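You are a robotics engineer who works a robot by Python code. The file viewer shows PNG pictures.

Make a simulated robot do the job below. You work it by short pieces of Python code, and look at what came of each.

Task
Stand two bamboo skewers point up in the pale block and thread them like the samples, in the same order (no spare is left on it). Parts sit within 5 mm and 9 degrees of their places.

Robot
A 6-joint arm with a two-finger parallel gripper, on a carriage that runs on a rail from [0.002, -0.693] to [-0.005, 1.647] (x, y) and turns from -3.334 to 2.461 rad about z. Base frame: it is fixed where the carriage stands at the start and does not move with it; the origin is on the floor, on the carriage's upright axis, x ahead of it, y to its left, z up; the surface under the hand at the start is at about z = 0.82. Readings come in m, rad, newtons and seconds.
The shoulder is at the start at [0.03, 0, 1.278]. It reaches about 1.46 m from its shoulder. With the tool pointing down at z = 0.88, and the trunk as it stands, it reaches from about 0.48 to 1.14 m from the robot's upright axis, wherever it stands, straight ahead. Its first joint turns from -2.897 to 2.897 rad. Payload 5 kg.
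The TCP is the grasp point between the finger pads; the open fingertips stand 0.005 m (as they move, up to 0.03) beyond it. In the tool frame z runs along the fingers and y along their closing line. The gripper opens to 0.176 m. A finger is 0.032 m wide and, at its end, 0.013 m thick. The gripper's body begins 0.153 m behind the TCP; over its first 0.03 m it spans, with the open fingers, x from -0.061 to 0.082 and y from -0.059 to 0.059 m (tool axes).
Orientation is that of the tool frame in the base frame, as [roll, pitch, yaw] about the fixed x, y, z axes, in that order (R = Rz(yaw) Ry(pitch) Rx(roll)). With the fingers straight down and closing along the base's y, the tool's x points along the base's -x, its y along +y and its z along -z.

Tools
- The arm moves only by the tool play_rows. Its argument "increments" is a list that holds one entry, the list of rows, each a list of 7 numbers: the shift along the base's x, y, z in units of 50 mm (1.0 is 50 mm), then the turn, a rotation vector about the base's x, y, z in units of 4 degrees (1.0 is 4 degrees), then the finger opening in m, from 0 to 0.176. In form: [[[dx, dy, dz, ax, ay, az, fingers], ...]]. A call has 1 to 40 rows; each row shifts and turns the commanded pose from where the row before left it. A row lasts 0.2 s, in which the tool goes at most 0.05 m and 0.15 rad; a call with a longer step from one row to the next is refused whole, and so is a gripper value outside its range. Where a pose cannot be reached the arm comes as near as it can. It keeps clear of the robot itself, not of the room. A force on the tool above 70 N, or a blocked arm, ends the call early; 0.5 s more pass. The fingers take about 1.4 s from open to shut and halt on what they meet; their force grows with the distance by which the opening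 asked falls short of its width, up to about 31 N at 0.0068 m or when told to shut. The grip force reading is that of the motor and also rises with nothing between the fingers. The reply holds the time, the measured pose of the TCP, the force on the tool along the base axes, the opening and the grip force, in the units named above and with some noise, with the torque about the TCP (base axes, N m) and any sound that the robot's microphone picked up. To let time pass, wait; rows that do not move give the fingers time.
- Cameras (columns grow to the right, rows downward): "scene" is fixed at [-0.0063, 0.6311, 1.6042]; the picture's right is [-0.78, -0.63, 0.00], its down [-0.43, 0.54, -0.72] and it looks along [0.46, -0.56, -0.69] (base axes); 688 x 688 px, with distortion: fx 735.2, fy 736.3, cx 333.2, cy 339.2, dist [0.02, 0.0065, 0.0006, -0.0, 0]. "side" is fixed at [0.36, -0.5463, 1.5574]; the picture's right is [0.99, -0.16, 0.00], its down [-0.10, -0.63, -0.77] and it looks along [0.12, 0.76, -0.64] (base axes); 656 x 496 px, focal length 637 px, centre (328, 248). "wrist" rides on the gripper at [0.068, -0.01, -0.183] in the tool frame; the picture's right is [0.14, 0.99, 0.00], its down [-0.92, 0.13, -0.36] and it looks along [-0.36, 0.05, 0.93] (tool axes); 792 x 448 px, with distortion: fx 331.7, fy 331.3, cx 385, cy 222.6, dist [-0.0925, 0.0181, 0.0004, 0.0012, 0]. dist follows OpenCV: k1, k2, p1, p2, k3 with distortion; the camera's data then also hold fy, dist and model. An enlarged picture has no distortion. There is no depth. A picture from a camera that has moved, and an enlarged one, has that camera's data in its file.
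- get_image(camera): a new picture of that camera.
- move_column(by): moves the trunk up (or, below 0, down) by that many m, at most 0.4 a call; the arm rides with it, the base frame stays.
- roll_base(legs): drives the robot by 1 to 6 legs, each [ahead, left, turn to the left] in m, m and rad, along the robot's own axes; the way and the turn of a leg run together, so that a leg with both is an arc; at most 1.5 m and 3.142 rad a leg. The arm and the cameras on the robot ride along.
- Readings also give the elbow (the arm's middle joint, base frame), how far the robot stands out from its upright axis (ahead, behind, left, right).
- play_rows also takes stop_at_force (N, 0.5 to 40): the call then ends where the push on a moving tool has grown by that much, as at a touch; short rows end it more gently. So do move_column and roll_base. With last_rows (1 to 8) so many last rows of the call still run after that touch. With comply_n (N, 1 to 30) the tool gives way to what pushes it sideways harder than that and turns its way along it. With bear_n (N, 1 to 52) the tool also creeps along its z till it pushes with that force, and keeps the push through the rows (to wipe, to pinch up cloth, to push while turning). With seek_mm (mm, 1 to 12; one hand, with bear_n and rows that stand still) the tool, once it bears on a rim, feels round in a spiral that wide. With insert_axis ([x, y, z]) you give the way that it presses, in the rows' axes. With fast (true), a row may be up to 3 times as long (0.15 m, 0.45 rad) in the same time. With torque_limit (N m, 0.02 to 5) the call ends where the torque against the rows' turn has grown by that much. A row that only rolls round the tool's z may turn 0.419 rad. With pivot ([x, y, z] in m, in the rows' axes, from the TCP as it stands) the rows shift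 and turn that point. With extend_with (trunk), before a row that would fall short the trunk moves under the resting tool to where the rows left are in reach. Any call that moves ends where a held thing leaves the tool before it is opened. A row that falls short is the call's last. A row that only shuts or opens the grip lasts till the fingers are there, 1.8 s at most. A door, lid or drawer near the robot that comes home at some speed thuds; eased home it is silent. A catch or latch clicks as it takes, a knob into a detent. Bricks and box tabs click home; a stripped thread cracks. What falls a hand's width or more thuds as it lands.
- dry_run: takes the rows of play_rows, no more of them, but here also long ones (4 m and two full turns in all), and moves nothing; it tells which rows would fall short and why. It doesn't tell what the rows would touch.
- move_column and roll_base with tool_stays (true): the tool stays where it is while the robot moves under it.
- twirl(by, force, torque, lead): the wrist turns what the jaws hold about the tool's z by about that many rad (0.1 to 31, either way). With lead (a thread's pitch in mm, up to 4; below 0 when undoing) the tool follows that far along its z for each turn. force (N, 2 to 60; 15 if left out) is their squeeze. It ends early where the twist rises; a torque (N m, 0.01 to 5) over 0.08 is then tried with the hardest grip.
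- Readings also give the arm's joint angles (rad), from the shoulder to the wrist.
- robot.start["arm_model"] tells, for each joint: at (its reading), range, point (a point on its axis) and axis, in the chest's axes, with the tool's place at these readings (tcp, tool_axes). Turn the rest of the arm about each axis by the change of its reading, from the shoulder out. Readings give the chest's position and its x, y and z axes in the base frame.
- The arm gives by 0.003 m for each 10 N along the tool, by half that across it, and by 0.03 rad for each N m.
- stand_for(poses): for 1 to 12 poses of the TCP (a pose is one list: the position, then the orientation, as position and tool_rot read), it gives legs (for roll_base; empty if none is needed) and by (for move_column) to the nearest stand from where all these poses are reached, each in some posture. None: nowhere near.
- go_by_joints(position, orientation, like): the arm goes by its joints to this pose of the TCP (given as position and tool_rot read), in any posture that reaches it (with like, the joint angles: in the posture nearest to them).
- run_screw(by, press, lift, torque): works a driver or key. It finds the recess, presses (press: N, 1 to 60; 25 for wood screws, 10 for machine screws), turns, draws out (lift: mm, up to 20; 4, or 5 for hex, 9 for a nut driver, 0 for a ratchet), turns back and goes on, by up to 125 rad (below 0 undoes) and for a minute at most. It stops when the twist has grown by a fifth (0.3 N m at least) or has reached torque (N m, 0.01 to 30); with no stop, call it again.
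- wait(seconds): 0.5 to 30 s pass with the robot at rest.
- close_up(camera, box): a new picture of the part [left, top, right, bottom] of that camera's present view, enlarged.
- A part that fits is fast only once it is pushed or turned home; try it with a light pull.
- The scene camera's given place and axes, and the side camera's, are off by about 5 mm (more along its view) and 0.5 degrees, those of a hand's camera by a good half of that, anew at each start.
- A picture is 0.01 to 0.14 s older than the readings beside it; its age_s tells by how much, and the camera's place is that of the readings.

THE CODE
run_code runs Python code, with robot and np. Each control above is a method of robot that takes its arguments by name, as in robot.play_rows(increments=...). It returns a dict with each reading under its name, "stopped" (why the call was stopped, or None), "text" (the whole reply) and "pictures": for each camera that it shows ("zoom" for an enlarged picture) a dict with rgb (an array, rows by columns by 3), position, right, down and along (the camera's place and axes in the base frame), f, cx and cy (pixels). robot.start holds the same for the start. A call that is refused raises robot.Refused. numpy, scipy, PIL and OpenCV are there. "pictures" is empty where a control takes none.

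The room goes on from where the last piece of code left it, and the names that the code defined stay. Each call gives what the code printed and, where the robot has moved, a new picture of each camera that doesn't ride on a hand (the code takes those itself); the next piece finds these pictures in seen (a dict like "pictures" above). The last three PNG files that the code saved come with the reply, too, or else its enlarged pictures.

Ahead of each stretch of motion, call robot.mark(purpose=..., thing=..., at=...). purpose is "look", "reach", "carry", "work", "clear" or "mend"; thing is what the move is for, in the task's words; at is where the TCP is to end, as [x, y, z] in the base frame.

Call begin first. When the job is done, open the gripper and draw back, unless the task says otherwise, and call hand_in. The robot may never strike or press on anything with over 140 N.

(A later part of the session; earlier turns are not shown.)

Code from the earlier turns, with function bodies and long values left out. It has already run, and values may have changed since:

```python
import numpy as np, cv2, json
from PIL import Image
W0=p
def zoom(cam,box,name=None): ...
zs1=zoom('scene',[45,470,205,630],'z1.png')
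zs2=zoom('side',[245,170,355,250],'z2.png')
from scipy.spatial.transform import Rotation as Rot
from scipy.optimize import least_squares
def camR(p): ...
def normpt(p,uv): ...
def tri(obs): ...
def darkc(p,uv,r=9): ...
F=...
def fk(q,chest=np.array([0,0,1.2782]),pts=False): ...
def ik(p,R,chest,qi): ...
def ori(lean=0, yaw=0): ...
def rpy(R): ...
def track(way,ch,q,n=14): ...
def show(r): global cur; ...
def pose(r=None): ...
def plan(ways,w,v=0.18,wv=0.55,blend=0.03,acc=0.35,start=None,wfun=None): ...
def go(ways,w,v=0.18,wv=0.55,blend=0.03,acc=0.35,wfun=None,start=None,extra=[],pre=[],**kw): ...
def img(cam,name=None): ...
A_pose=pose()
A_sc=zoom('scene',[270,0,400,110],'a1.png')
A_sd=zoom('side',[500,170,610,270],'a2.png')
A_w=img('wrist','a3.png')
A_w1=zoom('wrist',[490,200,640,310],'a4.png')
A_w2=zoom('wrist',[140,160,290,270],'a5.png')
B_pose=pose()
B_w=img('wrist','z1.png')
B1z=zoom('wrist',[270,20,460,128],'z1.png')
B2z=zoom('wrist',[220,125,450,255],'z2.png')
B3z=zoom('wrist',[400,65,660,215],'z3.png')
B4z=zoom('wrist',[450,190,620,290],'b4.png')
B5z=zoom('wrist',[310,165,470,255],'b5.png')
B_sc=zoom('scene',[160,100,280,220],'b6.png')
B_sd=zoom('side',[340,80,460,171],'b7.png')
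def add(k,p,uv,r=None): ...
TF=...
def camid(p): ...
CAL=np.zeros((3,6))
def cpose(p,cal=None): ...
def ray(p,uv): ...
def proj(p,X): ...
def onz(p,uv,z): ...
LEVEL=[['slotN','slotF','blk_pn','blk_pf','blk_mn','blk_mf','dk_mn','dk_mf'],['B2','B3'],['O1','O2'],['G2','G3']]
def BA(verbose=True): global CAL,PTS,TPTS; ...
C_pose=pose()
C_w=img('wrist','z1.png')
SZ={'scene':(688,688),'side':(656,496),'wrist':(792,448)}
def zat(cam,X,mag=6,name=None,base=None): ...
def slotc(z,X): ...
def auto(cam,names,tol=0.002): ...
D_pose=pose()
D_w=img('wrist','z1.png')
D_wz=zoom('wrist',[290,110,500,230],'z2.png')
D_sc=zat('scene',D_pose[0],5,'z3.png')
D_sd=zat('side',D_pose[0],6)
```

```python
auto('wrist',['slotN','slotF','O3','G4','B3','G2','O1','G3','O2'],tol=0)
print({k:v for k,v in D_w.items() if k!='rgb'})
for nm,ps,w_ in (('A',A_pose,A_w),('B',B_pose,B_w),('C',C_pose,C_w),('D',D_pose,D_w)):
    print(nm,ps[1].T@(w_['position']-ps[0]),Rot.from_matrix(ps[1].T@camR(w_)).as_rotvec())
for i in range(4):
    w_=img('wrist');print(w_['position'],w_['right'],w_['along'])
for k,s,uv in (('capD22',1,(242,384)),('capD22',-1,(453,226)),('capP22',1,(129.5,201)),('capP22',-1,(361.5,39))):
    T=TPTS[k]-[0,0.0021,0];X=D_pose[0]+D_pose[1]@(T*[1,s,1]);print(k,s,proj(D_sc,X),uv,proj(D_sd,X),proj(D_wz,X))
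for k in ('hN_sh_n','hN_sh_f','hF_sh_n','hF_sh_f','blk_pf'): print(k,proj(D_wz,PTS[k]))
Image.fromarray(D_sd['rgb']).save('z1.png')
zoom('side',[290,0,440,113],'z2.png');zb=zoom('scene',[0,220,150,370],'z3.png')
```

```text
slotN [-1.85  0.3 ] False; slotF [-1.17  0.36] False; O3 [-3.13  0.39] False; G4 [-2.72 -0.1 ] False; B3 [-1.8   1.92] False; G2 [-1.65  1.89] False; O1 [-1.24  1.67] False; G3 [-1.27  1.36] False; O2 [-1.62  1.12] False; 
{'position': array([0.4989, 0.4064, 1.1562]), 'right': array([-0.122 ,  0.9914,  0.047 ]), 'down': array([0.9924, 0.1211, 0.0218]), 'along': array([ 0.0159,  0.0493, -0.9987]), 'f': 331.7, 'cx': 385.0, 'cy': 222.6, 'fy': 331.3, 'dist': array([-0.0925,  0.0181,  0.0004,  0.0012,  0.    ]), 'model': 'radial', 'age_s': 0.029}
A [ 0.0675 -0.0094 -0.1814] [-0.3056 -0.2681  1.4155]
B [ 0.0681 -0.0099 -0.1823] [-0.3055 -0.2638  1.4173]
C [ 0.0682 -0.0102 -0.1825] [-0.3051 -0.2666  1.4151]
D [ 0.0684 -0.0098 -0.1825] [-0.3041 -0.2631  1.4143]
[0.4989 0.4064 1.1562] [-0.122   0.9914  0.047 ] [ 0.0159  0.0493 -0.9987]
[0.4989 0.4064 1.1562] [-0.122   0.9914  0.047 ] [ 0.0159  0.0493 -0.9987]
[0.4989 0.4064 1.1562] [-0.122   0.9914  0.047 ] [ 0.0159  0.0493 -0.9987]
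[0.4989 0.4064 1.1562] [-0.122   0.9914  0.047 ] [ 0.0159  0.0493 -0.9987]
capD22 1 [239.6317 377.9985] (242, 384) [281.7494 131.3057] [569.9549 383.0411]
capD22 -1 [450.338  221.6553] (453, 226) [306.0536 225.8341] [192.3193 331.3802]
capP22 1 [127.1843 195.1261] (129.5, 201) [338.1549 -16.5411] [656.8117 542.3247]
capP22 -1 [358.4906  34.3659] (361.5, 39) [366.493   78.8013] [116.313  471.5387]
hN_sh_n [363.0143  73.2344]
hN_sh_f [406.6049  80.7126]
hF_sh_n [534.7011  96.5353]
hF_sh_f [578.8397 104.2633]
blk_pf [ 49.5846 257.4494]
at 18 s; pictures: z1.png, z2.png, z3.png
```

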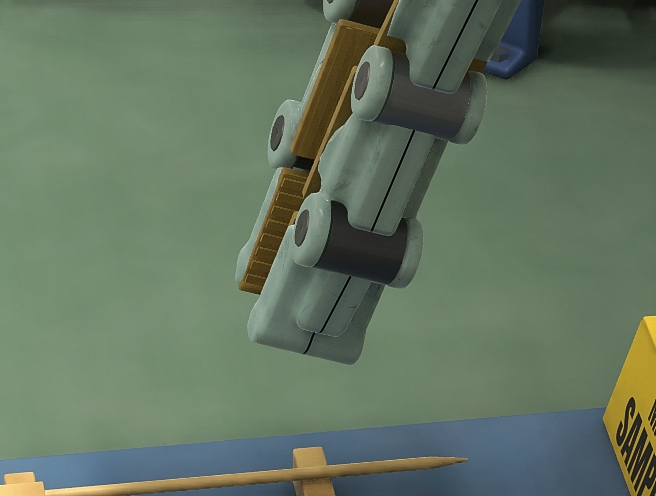

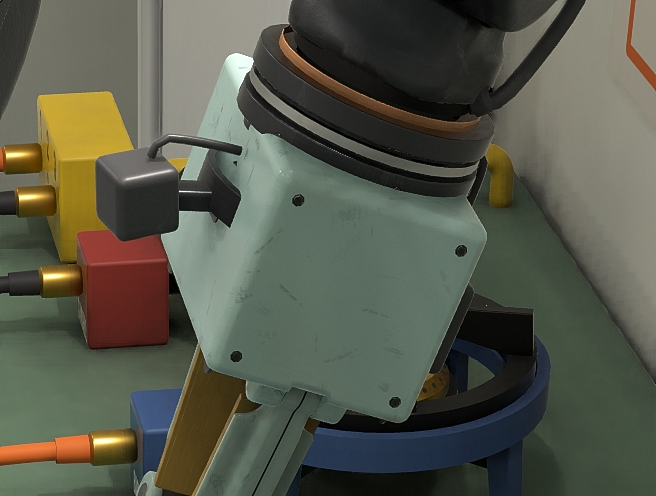

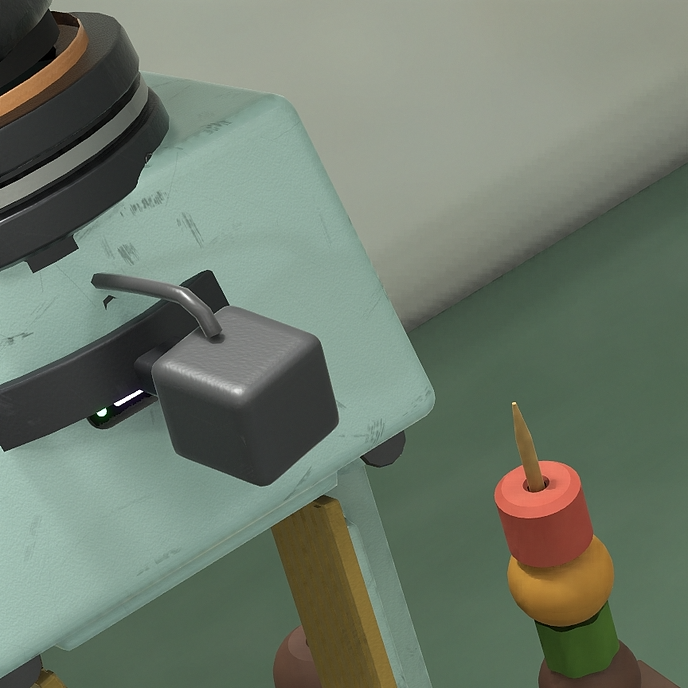

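```python
Cres=dict(slotN=(-2.65,1.09),slotF=(-2.22,1.24),R2=(-3.3,.99),O3=(-3.18,1.08),G4=(-2.96,.89),G1=(-3.53,1.53),R1=(-3.88,1.62),B1=(-3.99,1.93),B2=(-3.45,2.13),B3=(-3.06,2.34),G2=(-2.82,2.4),O1=(-2.58,2.36),G3=(-2.49,2.05),O2=(-2.63,1.72))
Cp={k:C_w[k] for k in ('position','right','down','along')};Cp.update(f=1800.,cx=0.,cy=0.)
for k,d in Cres.items():
    o,R=cpose(Cp);dep=(PTS[k]-o)@R[:,2];F[k].append((Cp,proj(Cp,PTS[k])+np.array(d)/1000/dep*1800))
auto('wrist',['slotN','slotF','O3','G4','B3','G2','O1','G3','O2'],tol=0.005)
MS=[(A_pose,A_w),(B_pose,B_w),(C_pose,C_w),(D_pose,D_w),(pose(robot.start),W0)]
def mount():
    t=np.mean([ps[1].T@(w_['position']-ps[0]) for ps,w_ in MS],0);R=Rot.from_matrix([ps[1].T@camR(w_) for ps,w_ in MS]).mean().as_matrix();return t,R
MT,MR=mount();print(MT)
def tpose(w_):
    R=camR(w_)@MR.T;return np.array(w_['position'])-R@MT,R
mp={id(A_pose):tpose(A_w),id(B_pose):tpose(B_w)}
for k in TF: TF[k]=[(s,mp.get(id(ps),ps),p,uv) for s,ps,p,uv in TF[k]]
Dp=tpose(D_w)
TF['capD18']=[((1,1,1),Dp,D_sc,(242,384)),((1,-1,1),Dp,D_sc,(453,226)),((1,1,1),Dp,D_sd,(276.5,133)),((1,-1,1),Dp,D_sd,(301.5,228)),((1,1,1),Dp,D_wz,(572.5,380)),((1,-1,1),Dp,D_wz,(192.5,328.5))]
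TF['capP18']=[((1,1,1),Dp,D_sc,(129.5,201)),((1,-1,1),Dp,D_sc,(361.5,39)),((1,-1,1),Dp,D_sd,(362,80.5))]
for k,uv in dict(hN_sh_n=(361,75.5),hN_sh_f=(407,81),hF_sh_n=(533,98),hF_sh_f=(579,103.5),blk_pf=(48,261)).items(): add(k,D_wz,uv)
BA()
for k in ('slotN','slotF','G2','O3','R1'):
    print(k,[(camid(p),np.round((np.array(uv)-proj(p,PTS[k]))/p['f']*np.linalg.norm(PTS[k]-p['position'])*1000,1).tolist()) for p,uv in F[k]])
```

```text
slotN [-1.85  0.3 ] True; slotF [-1.17  0.36] True; O3 [-3.12  0.39] True; G4 [-2.72 -0.1 ] True; B3 [-1.8   1.92] True; G2 [-1.65  1.89] True; O1 [-1.24  1.67] True; G3 [-1.27  1.36] True; O2 [-1.62  1.12] True; 
[ 0.0678 -0.0098 -0.1821]
rms 0.6913416736052534
[[ 0.0038  0.0027  0.002  -0.0025 -0.0063 -0.0094]
 [ 0.0017  0.0052  0.0027  0.0049 -0.004  -0.0076]
 [-0.0012 -0.0037  0.0061  0.0025  0.0009 -0.0045]]
[[0.001  0.0011 0.0008 0.0009 0.0008 0.0008]
 [0.0007 0.0013 0.0008 0.0008 0.0009 0.0008]
 [0.0001 0.0005 0.0013 0.0006 0.0005 0.0007]]
outlier R1 2 [-2.6716  1.5164]
B1 [ 0.6335 -0.0681  0.838 ] [0.4 0.3 1.6]
R1 [ 0.5608 -0.0816  0.8365] [0.4 0.3 1.6]
B2 [0.6397 0.0521 0.85  ] [0.4 0.2 1.6]
B3 [0.6397 0.1114 0.8498] [0.4 0.2 1.6]
G1 [0.5263 0.0222 0.8495] [0.4 0.2 1.5]
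G2 [0.632  0.1636 0.8455] [0.4 0.2 1.5]
O1 [0.6169 0.219  0.85  ] [0.5 0.2 1.5]
G3 [0.562  0.2147 0.8456] [0.5 0.2 1.5]
O2 [0.5222 0.1785 0.8499] [0.4 0.2 1.5]
O3 [0.4151 0.0497 0.8537] [0.4 0.3 1.5]
R2 [ 0.4044 -0.0034  0.8525] [0.4 0.3 1.5]
G4 [0.3507 0.1084 0.8336] [0.4 0.3 1.5]
R4 [0.5469 0.3476 0.8491] [0.5 0.2 1.5]
slotN [0.4329 0.2329 0.8676] [0.5 0.2 1.5]
slotF [0.4325 0.3029 0.8677] [0.5 0.2 1.5]
blk_pn [0.4729 0.1936 0.867 ] [0.5 0.2 1.5]
blk_pf [0.4717 0.3432 0.8673] [0.5 0.2 1.5]
blk_mn [0.3934 0.193  0.8672] [0.5 0.3 1.5]
blk_mf [0.3926 0.3424 0.8674] [0.6 0.2 1.5]
blk_mn_b [0.3933 0.1932 0.8284] [0.5 0.3 1.5]
blk_pn_b [0.4729 0.193  0.8282] [0.5 1.  1.9]
tipN [0.5515 0.4167 0.8441] [0.6 0.3 1.6]
tipF [0.5513 0.4606 0.844 ] [0.6 0.3 1.6]
sampN [0.6123 0.2887 1.0199] [0.5 0.2 1.5]
sampF [0.6121 0.3587 1.0197] [0.5 0.2 1.5]
sslotN [0.6126 0.2889 0.8676] [0.6 0.3 1.6]
dk_mn [0.573  0.249  0.8673] [0.5 0.3 1.5]
dk_mf [0.5719 0.3978 0.8677] [0.6 0.3 1.5]
hN_sh_n [0.4135 0.41   0.8454] [0.6 0.2 1.5]
hN_sh_f [0.4136 0.4214 0.8456] [0.6 0.2 1.5]
hF_sh_n [0.4132 0.454  0.8456] [0.6 0.2 1.5]
hF_sh_f [0.4133 0.4656 0.8456] [0.6 0.2 1.5]
hN_end [0.3717 0.416  0.8457] [0.6 0.3 1.5]
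hF_end [0.3714 0.4597 0.8457] [0.6 0.2 1.5]
barT_n [0.5061 0.3986 0.8413] [0.6 0.3 1.5]
barT_nb [0.4967 0.3987 0.8288] [0.6 0.3 1.5]
barH_n [0.4113 0.3978 0.841 ] [0.6 0.3 1.5]
barH_nb [0.4019 0.3985 0.8283] [0.6 0.3 1.5]
bar_c2 [0.4949 0.4429 0.8325] [0.7 0.3 1.6]
capD22 [ 0.017   0.0291 -0.0128] [0.3 0.2 1.4]
capP22 [ 0.017   0.0305 -0.0627] [0.4 0.2 1.4]
tip22 [0.0156 0.0115 0.0319] [0.2 0.2 1.5]
tip176 [0.016  0.0883 0.0081] [0.2 0.3 1.5]
capD176 [ 0.0172  0.1059 -0.0365] [0.3 0.3 1.5]
capD18 [ 0.0173  0.0272 -0.0128] [0.3 0.2 1.5]
capP18 [ 0.0173  0.0284 -0.0626] [0.5 0.2 1.5]
slotN [(0, [-0.0, 0.1]), (1, [0.1, 0.1]), (2, [0.4, -0.1]), (2, [0.3, -0.3]), (0, [-0.1, 0.0]), (1, [-0.1, 0.0]), (2, [-0.7, 0.2]), (2, [-0.1, 0.0])]
slotF [(0, [-0.0, 0.1]), (1, [-0.0, 0.1]), (2, [0.4, -0.3]), (2, [0.2, -0.1]), (0, [-0.1, -0.0]), (1, [-0.2, 0.1]), (2, [-0.6, 0.4]), (2, [-0.1, 0.0])]
G2 [(0, [-0.0, -0.3]), (1, [-0.1, 0.0]), (2, [0.1, 0.4]), (2, [0.3, -0.7]), (0, [0.1, -0.1]), (1, [0.0, -0.0]), (2, [-0.9, 0.6]), (2, [0.5, -0.1])]
O3 [(0, [-0.2, -0.2]), (1, [-0.1, -0.3]), (2, [0.9, -0.4]), (0, [0.0, 0.0]), (1, [0.0, 0.1]), (2, [-0.5, 0.0]), (2, [0.0, 0.1])]
R1 [(0, [-0.2, -0.3]), (1, [-0.1, -0.3]), (2, [-0.2, 0.8]), (2, [1.4, -0.8]), (0, [0.1, 0.0]), (1, [0.0, 0.1]), (2, [-0.2, -0.0])]
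at 18 s; pictures: 117_zoom.png, 118_zoom.png, 119_zoom.png
```

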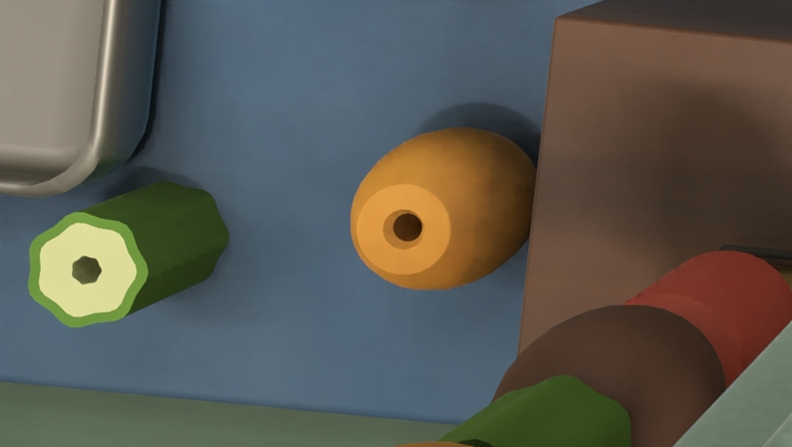

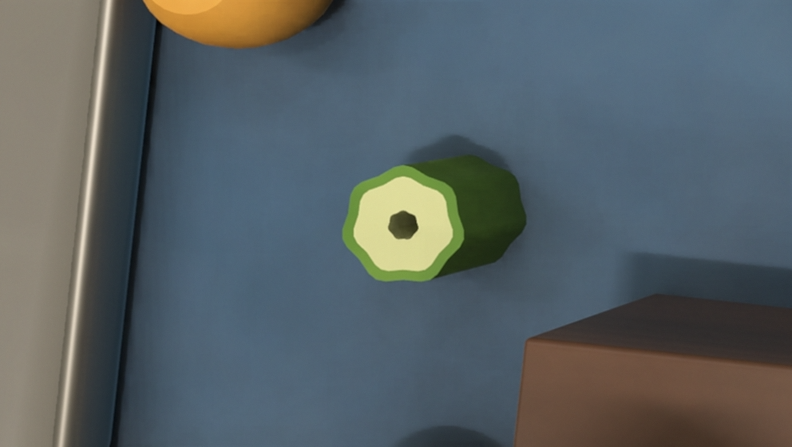

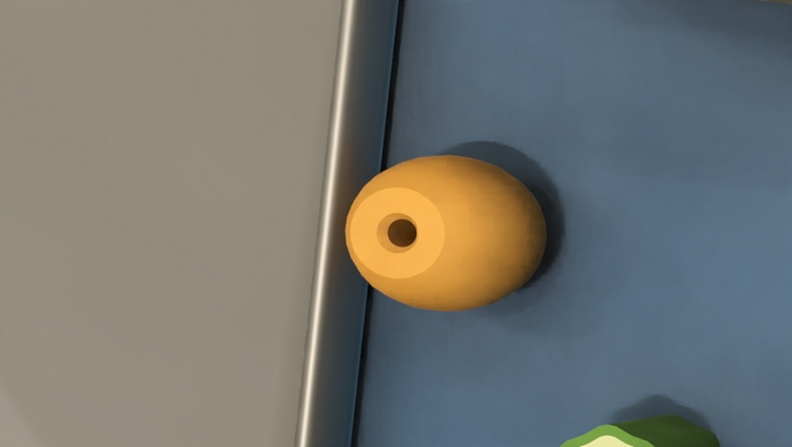

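```python
CAL=np.c_[CAL,np.zeros(3)]
VC={}
def vkey(p): return tuple(np.round(p['position'],4))
def cpose(p,cal=None):
    c=CAL[camid(p)]
    if '_R' not in p: p['_R']=camR(p)
    R=p['_R'];o=np.array(p['position'])
    v=VC.get(vkey(p))
    if v is not None: R=cv2.Rodrigues(v[3:])[0]@R;o=o+v[:3]
    return o+R@c[:3],R@cv2.Rodrigues(c[3:6])[0]
def ray(p,uv):
    n=normpt(p,uv)/(1+CAL[camid(p),6]);o,R=cpose(p);d=R@np.array([n[0],n[1],1]);return o,d/np.linalg.norm(d)
def proj(p,X):
    o,R=cpose(p);c=R.T@(np.array(X)-o);c[:2]*=1+CAL[camid(p),6]
    if 'dist' in p:
        K=np.array([[p['f'],0,p['cx']],[0,p.get('fy',p['f']),p['cy']],[0,0,1]])
        return cv2.projectPoints(c[None],np.zeros(3),np.zeros(3),K,np.array(p['dist']))[0][0,0]
    return np.array([p['cx']+p['f']*c[0]/c[2],p['cy']+p['f']*c[1]/c[2]])
# tool-fixed features now refer to the wrist picture of that stand
def near_w(ps): return min((A_w,B_w,C_w,D_w),key=lambda w_:np.linalg.norm(tpose(w_)[0]-ps[0]))
for k in TF: TF[k]=[(s,near_w(ps),p,uv) for s,ps,p,uv in TF[k]]
def BA(verbose=True,sv=(0.0005,0.0015),sf=0.004):
    global CAL,PTS,TPTS,VC
    ks=list(F);tk=list(TF);ix={k:i for i,k in enumerate(ks)}
    X0=[tri(F[k])[0] for k in ks];T0=[TPTS.get(k,[0.02,0.02,0.0]) for k in tk]
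    ob=[(i,p,normpt(p,uv)) for i,k in enumerate(ks) for p,uv in F[k]]
    tob=[(i,s,w_,p,normpt(p,uv)) for i,k in enumerate(tk) for s,w_,p,uv in TF[k]]
    allp=[o[1] for o in ob]+[o[3] for o in tob]
    vs=list(dict.fromkeys([vkey(p) for p in allp if camid(p)==2]+[vkey(o[2]) for o in tob]));nv=len(vs)
    vi=np.array([vs.index(vkey(p)) if camid(p)==2 else nv for p in allp]);tv=np.array([vs.index(vkey(o[2])) for o in tob])
    tR=np.array([camR(o[2])@MR.T for o in tob]);tO=np.array([o[2]['position'] for o in tob]);ti=np.array([o[0] for o in tob]);tS=np.array([o[1] for o in tob])
    cid=np.array([camid(p) for p in allp]);Rc=np.array([camR(p) for p in allp]);Oc=np.array([p['position'] for p in allp]);N=np.array([o[-1] for o in ob+tob]);sg=np.array([np.hypot(0.6/p['f'],0.0003 if camid(p)==2 else 0.0001) for p in allp])
    sg[len(ob):]*=1.7
    pi=np.array([o[0] for o in ob]);n0=21+6*nv
    def res(x,raw=False):
        cal=x[:21].reshape(3,7);V=np.vstack([x[21:n0].reshape(-1,6),np.zeros(6)]);X=x[n0:n0+3*len(ks)].reshape(-1,3);T=x[n0+3*len(ks):].reshape(-1,3)
        VR=Rot.from_rotvec(V[:,3:]).as_matrix()
        W=np.vstack([X[pi],tO+V[tv,:3]+np.einsum('nij,nj->ni',VR[tv]@tR,T[ti]*tS-MT)])
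        c=np.einsum('nji,nj->ni',VR[vi]@Rc,W-Oc-V[vi,:3])-cal[cid,:3]
        c=np.einsum('nji,nj->ni',Rot.from_rotvec(cal[:,3:6]).as_matrix()[cid],c)
        e=(c[:,:2]/c[:,2:]*(1+cal[cid,6:7])-N)/sg[:,None]
        if raw: return e
        pr=np.r_[(cal[:2]/[.003,.003,.005,.006,.006,.008,sf]).ravel(),cal[2]/[.002,.002,.003,.004,.004,.004,sf],(V[:-1,:3]/sv[0]).ravel(),(V[:-1,3:]/sv[1]).ravel(),(T[tk.index('tip176'),2]-0.004)/0.001]
        lv=[(X[ix[k],2]-np.mean([X[ix[j],2] for j in g]))/0.0003 for g in LEVEL for k in g]
        return np.r_[e.ravel(),pr,lv]
    s=least_squares(res,np.r_[CAL.ravel(),np.zeros(6*nv),np.ravel(X0),np.ravel(T0)],loss='soft_l1',f_scale=2,x_scale=0.001)
    CAL=s.x[:21].reshape(3,7);X=s.x[n0:].reshape(-1,3);VC=dict(zip(vs,s.x[21:n0].reshape(-1,6)))
    PTS=dict(zip(ks,X));TPTS=dict(zip(tk,X[len(ks):]))
    e=res(s.x,True);sd=np.sqrt(np.diag(np.linalg.inv(s.jac.T@s.jac)))
    print('rms',np.sqrt((e**2).mean()));print(CAL);print(sd[:21].reshape(3,7))
    for k,v in VC.items(): print(np.array(k),np.round(v*1000,1))
    nm=[ks[o[0]] for o in ob]+[tk[o[0]] for o in tob]
    for n_,c_,e_ in zip(nm,cid,e):
        if np.abs(e_).max()>3: print('outlier',n_,c_,e_)
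    for i,k in enumerate(ks+tk):
        if verbose is True or (verbose and k in verbose): print(k,X[i],np.round(sd[n0+3*i:n0+3+3*i]*1000,1))
BA()
```

```text
rms 0.5180667525118801
[[ 0.002  -0.0012 -0.0007 -0.0027 -0.005  -0.0085 -0.0007]
 [ 0.0001 -0.      0.0012  0.0028 -0.0012 -0.0067 -0.0017]
 [-0.0007 -0.0022  0.0013  0.0021 -0.0013 -0.0026  0.0008]]
[[0.0011 0.0011 0.002  0.001  0.0011 0.0009 0.002 ]
 [0.0009 0.0011 0.0021 0.0009 0.001  0.0011 0.0022]
 [0.0002 0.0004 0.001  0.0014 0.0008 0.0006 0.0014]]
[ 0.5901 -0.1975  1.3316] [-0.5 -0.  -0.1 -0.6 -0.3 -1. ]
[0.5189 0.1315 1.345 ] [ 0.7 -0.4  0.7 -0.2 -0.1  0.9]
[0.4986 0.4057 1.3567] [-0.1  0.5 -0.5  0.6  1.   1. ]
[0.4989 0.4064 1.1562] [-0.  -0.2 -0.2  0.9 -0.9 -0.7]
[ 0.5885 -0.2005  1.3307] [ 0.   0.2  0.1  0.7  0.  -0.2]
B1 [ 0.6342 -0.0686  0.8423] [0.5 0.4 1.1]
R1 [ 0.5614 -0.082   0.8409] [0.5 0.4 1.1]
B2 [0.6407 0.0516 0.8542] [0.5 0.4 1.1]
B3 [0.6408 0.1108 0.8542] [0.5 0.4 1.1]
G1 [0.5271 0.0219 0.8538] [0.5 0.4 1. ]
G2 [0.6333 0.1629 0.8498] [0.5 0.4 1.1]
O1 [0.6183 0.2184 0.8541] [0.5 0.4 1.1]
G3 [0.5634 0.2142 0.8497] [0.5 0.4 1. ]
O2 [0.5234 0.178  0.854 ] [0.5 0.4 1. ]
O3 [0.4159 0.0495 0.8581] [0.5 0.4 1. ]
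R2 [ 0.4051 -0.0035  0.8568] [0.5 0.4 1. ]
G4 [0.3516 0.1083 0.8378] [0.6 0.4 1. ]
R4 [0.5487 0.3473 0.8529] [0.5 0.4 1.1]
slotN [0.4342 0.2327 0.8717] [0.5 0.4 1. ]
slotF [0.4339 0.3028 0.8717] [0.5 0.4 1. ]
blk_pn [0.4742 0.1933 0.8711] [0.5 0.4 1. ]
blk_pf [0.4734 0.343  0.8712] [0.5 0.4 1. ]
blk_mn [0.3946 0.1927 0.8712] [0.5 0.4 1. ]
blk_mf [0.3941 0.3423 0.8713] [0.6 0.4 1. ]
blk_mn_b [0.3945 0.193  0.8324] [0.6 0.4 1. ]
blk_pn_b [0.4741 0.1925 0.8324] [0.5 0.8 1.3]
tipN [0.5534 0.4164 0.8477] [0.6 0.5 1.1]
tipF [0.5534 0.4604 0.8476] [0.6 0.5 1.1]
sampN [0.614  0.2884 1.0242] [0.4 0.4 1. ]
sampF [0.6139 0.3584 1.024 ] [0.5 0.4 1. ]
sslotN [0.6142 0.2885 0.8715] [0.6 0.5 1.1]
dk_mn [0.5745 0.2486 0.8712] [0.5 0.4 1. ]
dk_mf [0.5738 0.3975 0.8714] [0.5 0.5 1.1]
hN_sh_n [0.4152 0.41   0.8491] [0.6 0.5 1.1]
hN_sh_f [0.4153 0.4214 0.8493] [0.6 0.5 1.1]
hF_sh_n [0.415  0.454  0.8492] [0.6 0.5 1.1]
hF_sh_f [0.4151 0.4656 0.8492] [0.6 0.5 1.1]
hN_end [0.3734 0.4159 0.8493] [0.6 0.5 1.1]
hF_end [0.3732 0.4597 0.8493] [0.6 0.5 1.1]
barT_n [0.5079 0.3984 0.845 ] [0.6 0.5 1.1]
barT_nb [0.4986 0.3984 0.8325] [0.6 0.5 1.1]
barH_n [0.413  0.3977 0.8447] [0.6 0.5 1.1]
barH_nb [0.4036 0.3984 0.832 ] [0.6 0.5 1.1]
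bar_c2 [0.4968 0.4427 0.836 ] [0.6 0.5 1.1]
capD22 [ 0.0172  0.0292 -0.0167] [0.2 0.1 1. ]
capP22 [ 0.0172  0.0305 -0.0667] [0.2 0.1 1. ]
tip22 [0.0157 0.0115 0.028 ] [0.1 0.1 1. ]
tip176 [0.0161 0.0883 0.0034] [0.1 0.2 0.9]
capD176 [ 0.0174  0.1059 -0.0414] [0.2 0.3 0.9]
capD18 [ 0.0173  0.0272 -0.0173] [0.2 0.1 1. ]
capP18 [ 0.0173  0.0284 -0.0673] [0.4 0.2 1. ]
at 18 s; pictures: none, as the robot has not moved
```

```python
TIP=0.028
CH=np.array(cur['chest position']);print(CH)
LP=-22;Rp=ori(LP);Ri=ori(LP+90)
def tcp_for(tip,R): return np.array(tip)-R[:,2]*TIP
gN=tcp_for([0.443,0.4159,0.844],Rp)
way=[pose(),(gN,Rp),(gN+[0,0,.07],Rp),(tcp_for([.437,.233,.96],Ri),Ri),(tcp_for([.437,.233,.913],Ri),Ri),(tcp_for([.41,.233,.925],Ri),Ri)]
for qs,e in track(way,CH,np.array(cur['joint angles'])): print(np.round(qs[-1],2),np.round(np.abs(qs[:,5]).min(),2),round(e,4))
def wpose():
    w_=img('wrist');return tpose(w_)
robot.mark(purpose='reach',thing='bamboo skewer',at=gN.tolist())
r=go([(gN+[0.004,0,0.03],Rp),(gN,Rp)],0.018,v=0.08,acc=0.12,start=wpose())
E_w=img('wrist');MS.append((pose(),E_w));print(tpose(E_w)[0]-gN)
zoom('wrist',[300,120,480,222],'z1.png');zat('scene',[0.443,0.416,0.85],6,'z2.png');zat('side',[0.443,0.416,0.85],6,'z3.png')
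```

```text
[ 0.0014 -0.4341  1.0788]
[-1.    1.03  0.    1.06  0.34  1.28  0.86] 1.28 0.0
[-1.    0.98  0.    1.02  0.33  1.37  0.9 ] 1.28 0.0
[-1.46  0.75  0.    2.06 -1.54  1.17  2.78] 0.73 0.0
[-1.46  0.82  0.    2.06 -1.57  1.17  2.86] 1.17 0.0
[-1.51  0.8   0.    2.07 -1.52  1.18  2.84] 1.17 0.0
t 20.1 p [0.4543, 0.4164, 0.8681] rot [3.139, -0.386, -3.139] F [-1.5, 0.2, -0.4] T [0.0, -0.01, 0.02] w 0.0183 g 0.1 stop None
    ['joint angles: [-0.995, 1.031, 0.0, 1.059, 0.335, 1.281, 0.862]', "joints allow a turn about the tool's z of: [2.094, -3.84]"]
    err mm [ 0.8  0.5 -1.9] deg [0.14 0.12 0.09] rows 10
[0.001  0.0007 0.0006]
at 20 s; pictures: scene, side, z1.png, z2.png, z3.png
```

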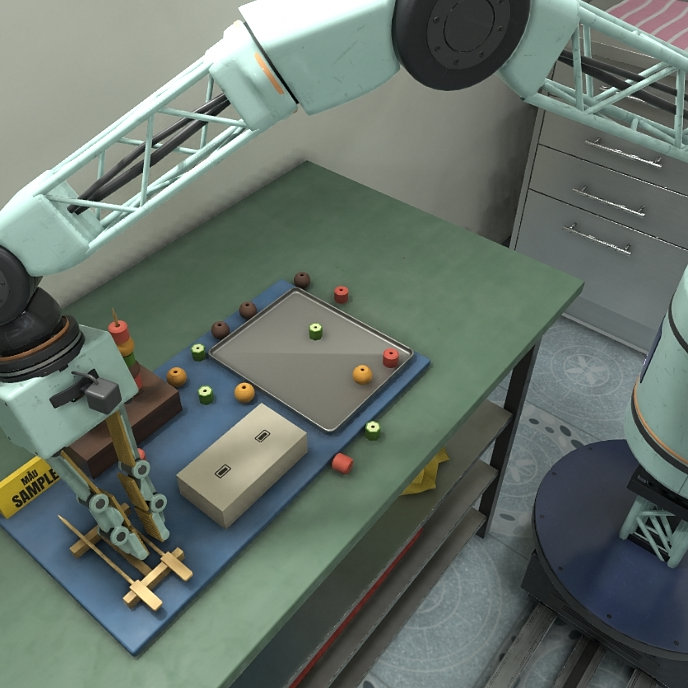

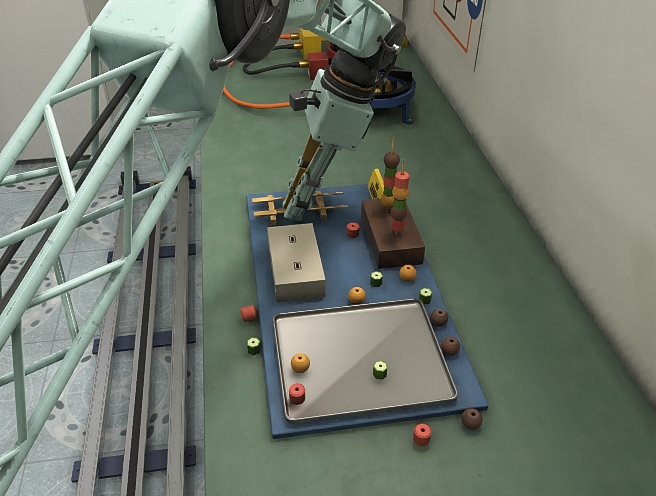

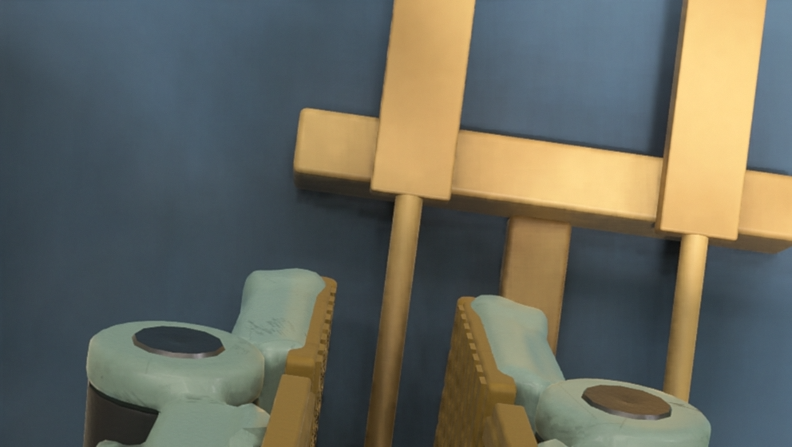

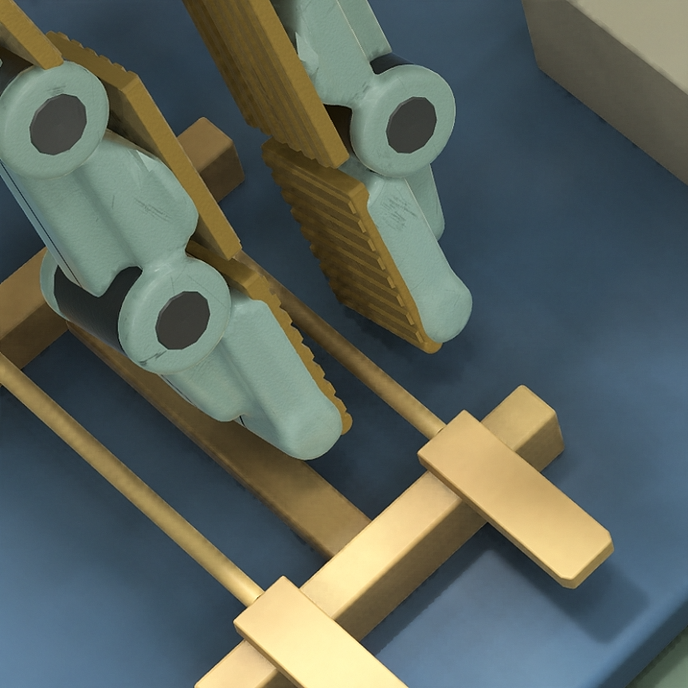

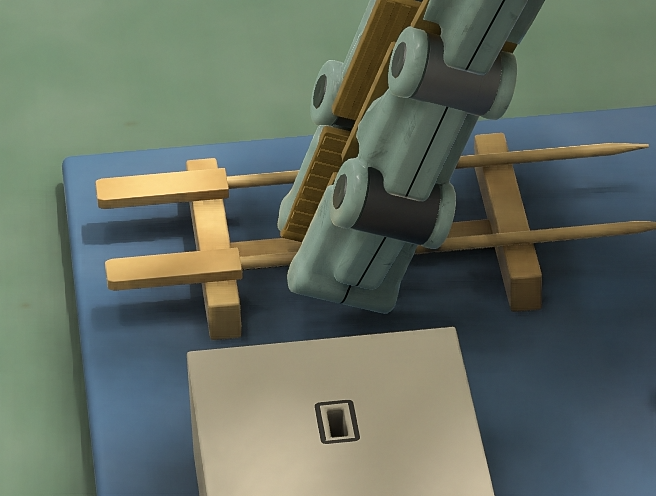

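```python
a=zat('scene',[0.443,0.416,0.85],6);b=zat('side',[0.443,0.416,0.85],6)
c1=tri([(a,(182.5,320.5)),(b,(319.5,91.5))]);c2=tri([(a,(411,125)),(b,(339.5,191))]);print(c1,c2)
mid=(c1[0]+c2[0])/2;tcp=mid-Rp@(TPTS['capD18']*[1,0,1]);print('tcp by fixed cams',tcp,'tip',tcp+Rp[:,2]*TIP,'wrist',tpose(E_w)[0])
def grip(w,n=1,**kw): return show(robot.play_rows(increments=[[[0,0,0,0,0,0,w]]*n],**kw))
if abs(tcp[2]-gN[2])<0.0015:
    grip(0.0)
    print(wpose()[0])
    zoom('wrist',[300,120,480,222],'z1.png');zat('scene',[0.46,0.416,0.85],5,'z2.png');zat('side',[0.46,0.416,0.85],6,'z3.png')
```

```text
(array([0.4449, 0.443 , 0.8913]), [np.float64(0.19785314566320608), np.float64(0.19785314566308146)]) (array([0.445 , 0.3888, 0.8913]), [np.float64(0.14088160964486285), np.float64(0.140881609645038)])
tcp by fixed cams [0.4545 0.4159 0.8687] tip [0.4441 0.4159 0.8428] wrist [0.4545 0.4166 0.8706]
t 20.9 p [0.4543, 0.4164, 0.8684] rot [3.139, -0.386, -3.138] F [-0.2, -0.8, -0.3] T [0.0, 0.02, 0.0] w 0.0042 g 26.3 stop None
    ['mean force: [0.22, -0.29, 0.07]', 'joint angles: [-0.995, 1.031, 0.0, 1.059, 0.335, 1.279, 0.862]', "joints allow a turn about the tool's z of: [2.094, -3.84]"]
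[0.4546 0.4166 0.8709]
at 21 s; pictures: scene, side, z1.png, z2.png, z3.png
```

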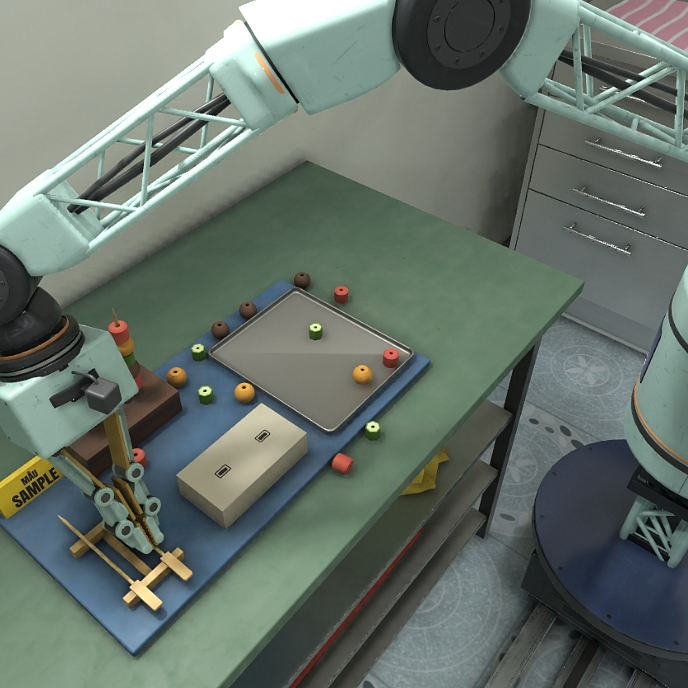

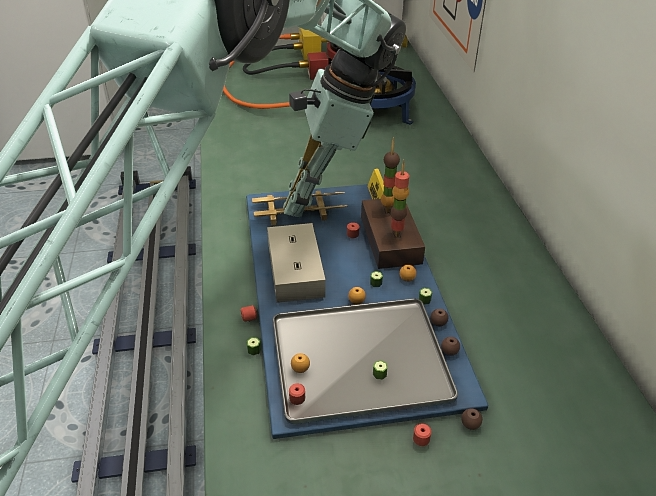

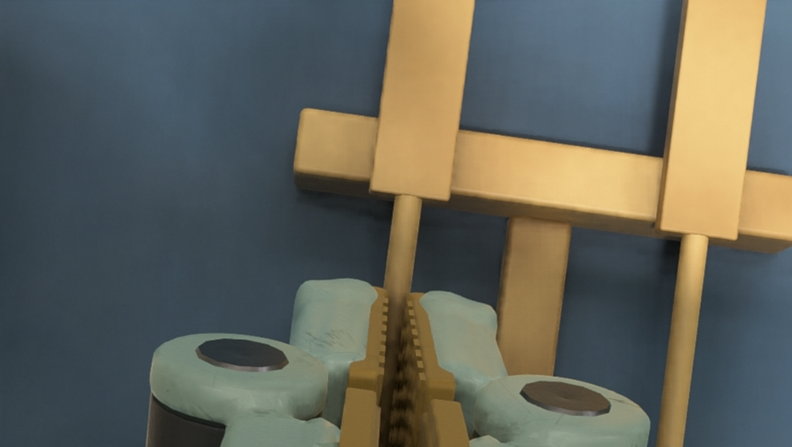

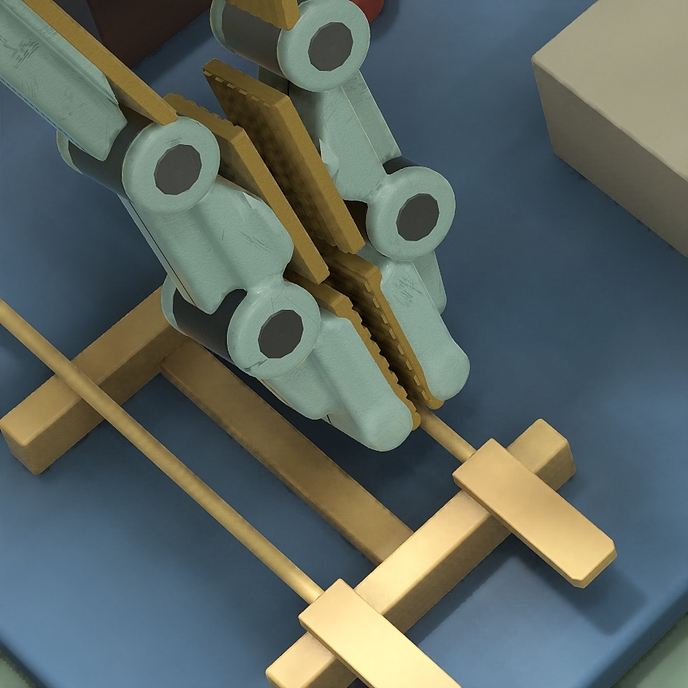

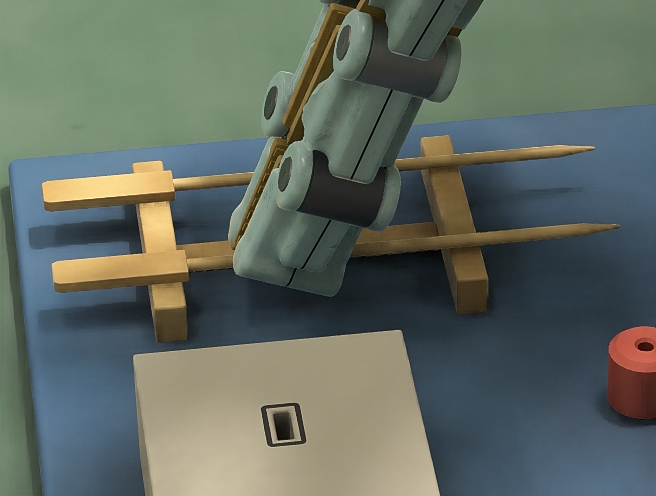

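```python
p0,R0=pose()
endT=R0.T@(np.array([0.3734,0.4159,0.847])-p0);tipT=R0.T@(np.array([0.5534,0.4164,0.8473])-p0);SKR=R0.T.copy()
Rins=Rot.from_euler('z',0.25,degrees=True).as_matrix()@Rot.from_euler('y',-90,degrees=True).as_matrix()@R0
BT=0.8713
pa=np.r_[PTS['slotN'][:2],BT+0.010]-Rins@endT;print(pa)
ways=[(p0+[0,0,0.05],R0),([0.44,0.335,0.98],ori(25)),(pa+[0,0,0.018],Rins),(pa,Rins)]
rows=plan(ways,0.0,v=0.12,wv=0.5,acc=0.15)
d=robot.dry_run(increments=[rows]);print(len(rows),d['text'])
```

```text
[0.4128 0.2331 0.9622]
23 would fall short: row 12, 13, 14, 15, 16, 17, 18, 19, 20, 21 (row 12: the arm would meet the robot's body; short by 0.01 m and 0.087 rad; no clear posture reaches the last pose from here; it does with the tool turned by [-0.07, 0.192, -0.175] rad about the base axes; with extend_with the robot looks for a place from which the rows are in reach)
at 21 s; pictures: scene, side
```

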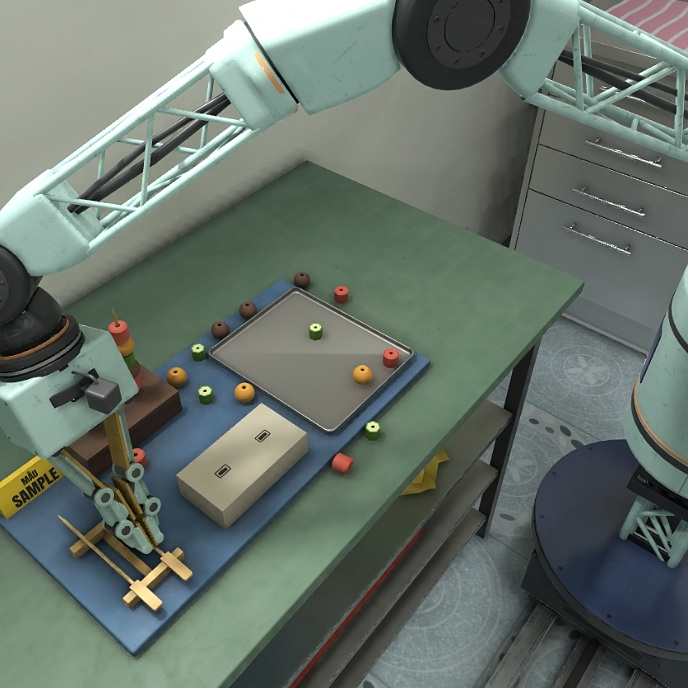

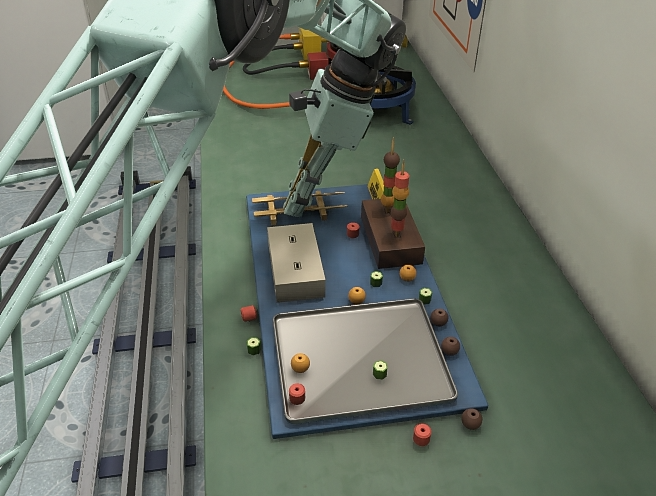

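```python
def dry_to(ways,start=None):
    pp,RR=start or pose();rows=[]
    for p,R in ways:
        rows.append([*((np.array(p)-pp)/0.05),*(np.degrees(Rot.from_matrix(R@RR.T).as_rotvec())/4),0.0]);pp,RR=np.array(p),R
    return robot.dry_run(increments=[[[float(x) for x in r] for r in rows]])['text']
qn=np.array(cur['joint angles'])
pp,RR=pose();q=qn
for i,rw in enumerate(rows):
    pp=pp+np.array(rw[:3])*0.05;RR=Rot.from_rotvec(np.radians(np.array(rw[3:6])*4)).as_matrix()@RR
    q,e=ik(pp,RR,CH,q)
    if 8<i<21: print(i+1,np.round(q,2))
qe=q.copy()
for nm,ch in (('q1=-1.0',{0:-1.0}),('q1=-1.2',{0:-1.2}),('q1=-1.3',{0:-1.3}),('wrist straight',{4:0,5:0.6,6:1.2})):
    qq=qe.copy()
    for k,v in ch.items(): qq[k]=v
    ws=[fk(qn+(qq-qn)*t,CH) for t in np.linspace(0.2,1,5)]
    print(nm,dry_to(ws))
print(robot.stand_for(poses=[list(pa)+rpy(Rins),list(pa-[0,0,0.04])+rpy(Rins),list(pa+[0,0.07,-0.04])+rpy(Rins),list(p0+[0,0.044,0])+rpy(R0)])['text'])
```

```text
10 [-1.15  0.73  0.    1.49 -0.22  0.86  1.29]
11 [-1.19  0.7   0.    1.55 -0.36  0.82  1.42]
12 [-1.22  0.67  0.    1.61 -0.52  0.79  1.57]
13 [-1.25  0.66  0.    1.68 -0.68  0.77  1.74]
14 [-1.28  0.65  0.    1.74 -0.85  0.77  1.91]
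15 [-1.32  0.64  0.    1.8  -1.01  0.79  2.09]
16 [-1.35  0.64  0.    1.86 -1.16  0.84  2.25]
17 [-1.38  0.65  0.    1.92 -1.28  0.9   2.4 ]
18 [-1.41  0.67  0.    1.97 -1.39  0.97  2.53]
19 [-1.43  0.69  0.    2.01 -1.47  1.06  2.64]
20 [-1.45  0.72  0.    2.05 -1.52  1.14  2.73]
21 [-1.46  0.74  0.    2.06 -1.54  1.17  2.77]
q1=-1.0 every row is in reach
q1=-1.2 every row is in reach
q1=-1.3 every row is in reach
wrist straight would fall short: row 5 (row 5: the arm would meet the robot's body; short by 0.006 m and 0.0 rad; no clear posture reaches the last pose from here; it does with the tool turned by [-0.227, 0.122, -0.035] rad about the base axes; with extend_with the robot looks for a place from which the rows are in reach)
legs: [[0.0002, 0.1503, 0.0]]
by: 0.1
at 21 s; pictures: scene, side
```

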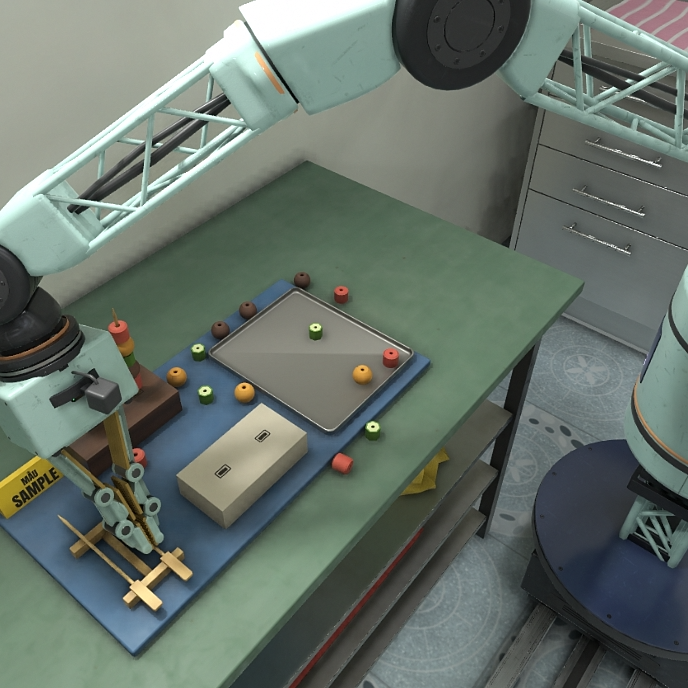

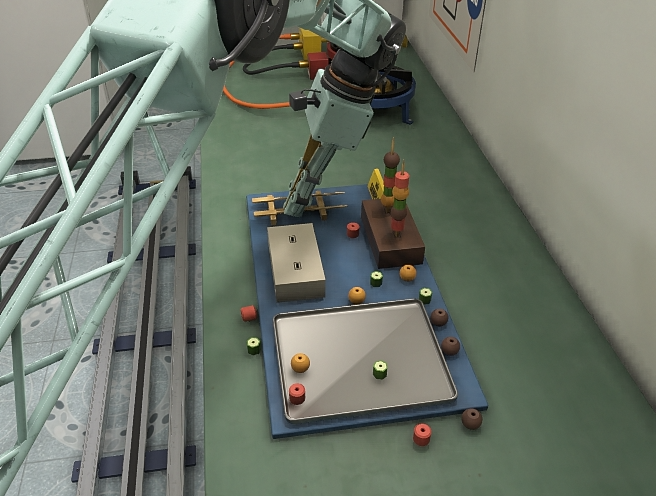

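```python
def dq(q1,q2,q4,w=(-1.54,1.17,2.77)):
    qq=np.array([q1,q2,0,q4,*w]);qm=qq.copy();qm[0]=-0.9
    ws=[fk(qn+(qm-qn)*t,CH) for t in np.linspace(0.25,1,4)]
    a=np.arange(-0.95,q1-0.001,-0.05)
    for x in a:
        qq[0]=x;ws.append(fk(qq,CH))
    t=dry_to(ws)
    import re
    m=re.match(r'would fall short: row ([\d, ]+)\(',t)
    if not m: return t
    rs=[int(x) for x in m.group(1).split(',')]
    return [round(float(a[r-5]),2) if r>4 else 'pre' for r in rs],t[t.index('('):][:70]
for q2,q4 in ((0.67,1.61),(0.75,2.06),(0.67,2.06),(0.82,2.06),(0.9,1.61),(0.67,1.0),(0.4,2.06),(1.0,2.0)):
    print(q2,q4,dq(-2.0,q2,q4))
```

```text
0.67 1.61 ([-1.2, -1.25, -1.3, -1.35, -1.4, -1.45, -1.5, -1.55, -1.6, -1.65, -1.7, -1.75, -1.8, -1.85, -1.9, -1.95, -2.0], "(row 10: the arm would meet the robot's body; short by 0.049 m and 0.0")
0.75 2.06 ([-1.5, -1.55, -1.6, -1.65, -1.7, -1.75, -1.8, -1.85, -1.9, -1.95, -2.0], "(row 16: the arm would meet the robot's body; short by 0.035 m and 0.0")
0.67 2.06 ([-1.2, -1.25, -1.3, -1.35, -1.4, -1.45, -1.5, -1.55, -1.6, -1.65, -1.7, -1.75, -1.8, -1.85, -1.9, -1.95, -2.0], "(row 10: the arm would meet the robot's body; short by 0.038 m and 0.0")
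0.82 2.06 ([-1.5, -1.55, -1.6, -1.65, -1.7, -1.75, -1.8, -1.85, -1.9, -1.95, -2.0], "(row 16: the arm would meet the robot's body; short by 0.035 m and 0.0")
0.9 1.61 ([-1.5, -1.55, -1.6, -1.65, -1.7, -1.75, -1.8, -1.85, -1.9, -1.95, -2.0], "(row 16: the arm would meet the robot's body; short by 0.044 m and 0.0")
0.67 1.0 ([-1.2, -1.25, -1.3, -1.35, -1.4, -1.45, -1.5, -1.55, -1.6, -1.65, -1.7, -1.75, -1.8, -1.85, -1.9, -1.95, -2.0], "(row 10: the arm would meet the robot's body; short by 0.056 m and 0.0")
0.4 2.06 (['pre', -0.95, -1.0, -1.05, -1.1, -1.15, -1.2, -1.25, -1.3, -1.35, -1.4, -1.45, -1.5, -1.55, -1.6, -1.65, -1.7, -1.75, -1.8, -1.85, -1.9, -1.95, -2.0], "(row 4: the arm would meet the robot's body; short by 0.091 m and 0.33")
1.0 2.0 ([-1.5, -1.55, -1.6, -1.65, -1.7, -1.75, -1.8, -1.85, -1.9, -1.95, -2.0], "(row 16: the arm would meet the robot's body; short by 0.035 m and 0.0")
at 21 s; pictures: scene, side
```

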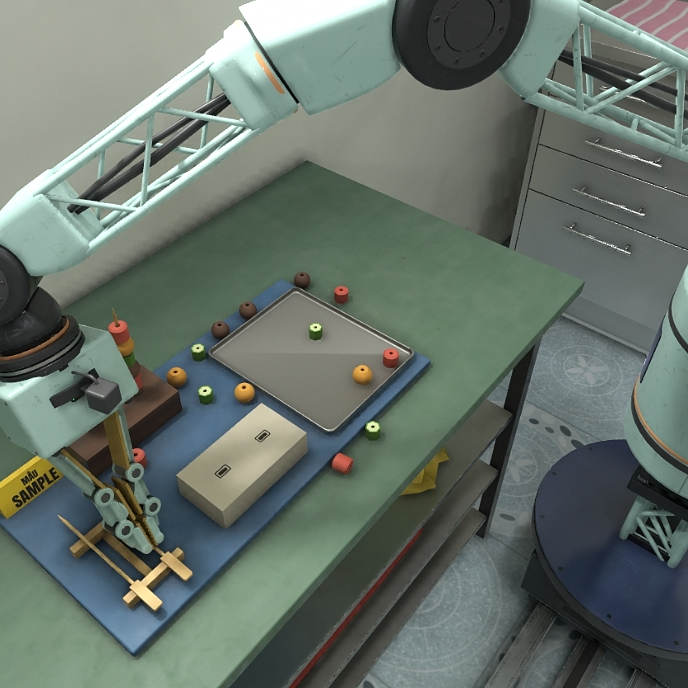

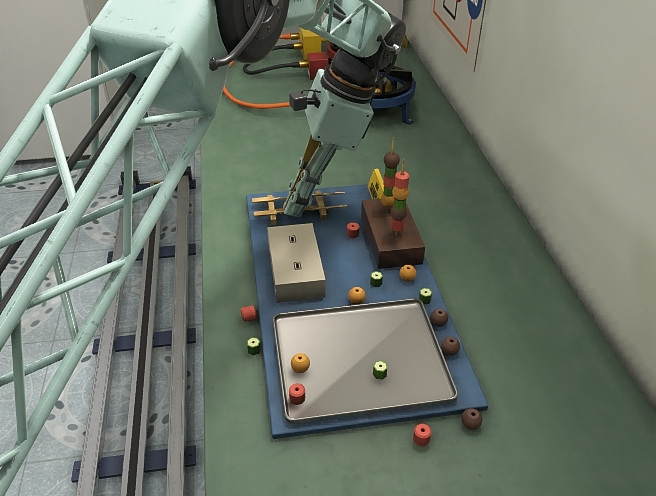

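```python
import re
def dq2(q2,a):
    qq=np.array([0,q2,0,2.0,0,0.8,1.0]);qm=qq.copy();qm[1]=0.9
    ws=[fk(qn+(qm-qn)*t,CH) for t in np.linspace(0.33,1,3)]+[fk(qq,CH)]
    for x in a:
        qq[0]=x;ws.append(fk(qq,CH))
    t=dry_to(ws);m=re.match(r'would fall short: row ([\d, ]+)\(',t)
    if not m: return t
    rs=[int(x) for x in m.group(1).split(',')]
    return [round(float(a[r-5]),2) if r>4 else 'pre' for r in rs][:3]
for q2 in (0.1,0.25,0.4,0.5,0.6):
    print(q2,dq2(q2,np.arange(-0.1,-1.3,-0.1)),dq2(q2,np.arange(0.1,1.3,0.1)))
```

```text
0.1 [-0.5, -0.6, -0.7] every row is in reach
0.25 [-0.4, -0.5, -0.6] every row is in reach
0.4 [-0.7, -0.8, -0.9] every row is in reach
0.5 [-1.0, -1.1, -1.2] every row is in reach
0.6 [-1.1, -1.2] every row is in reach
at 21 s; pictures: scene, side
```

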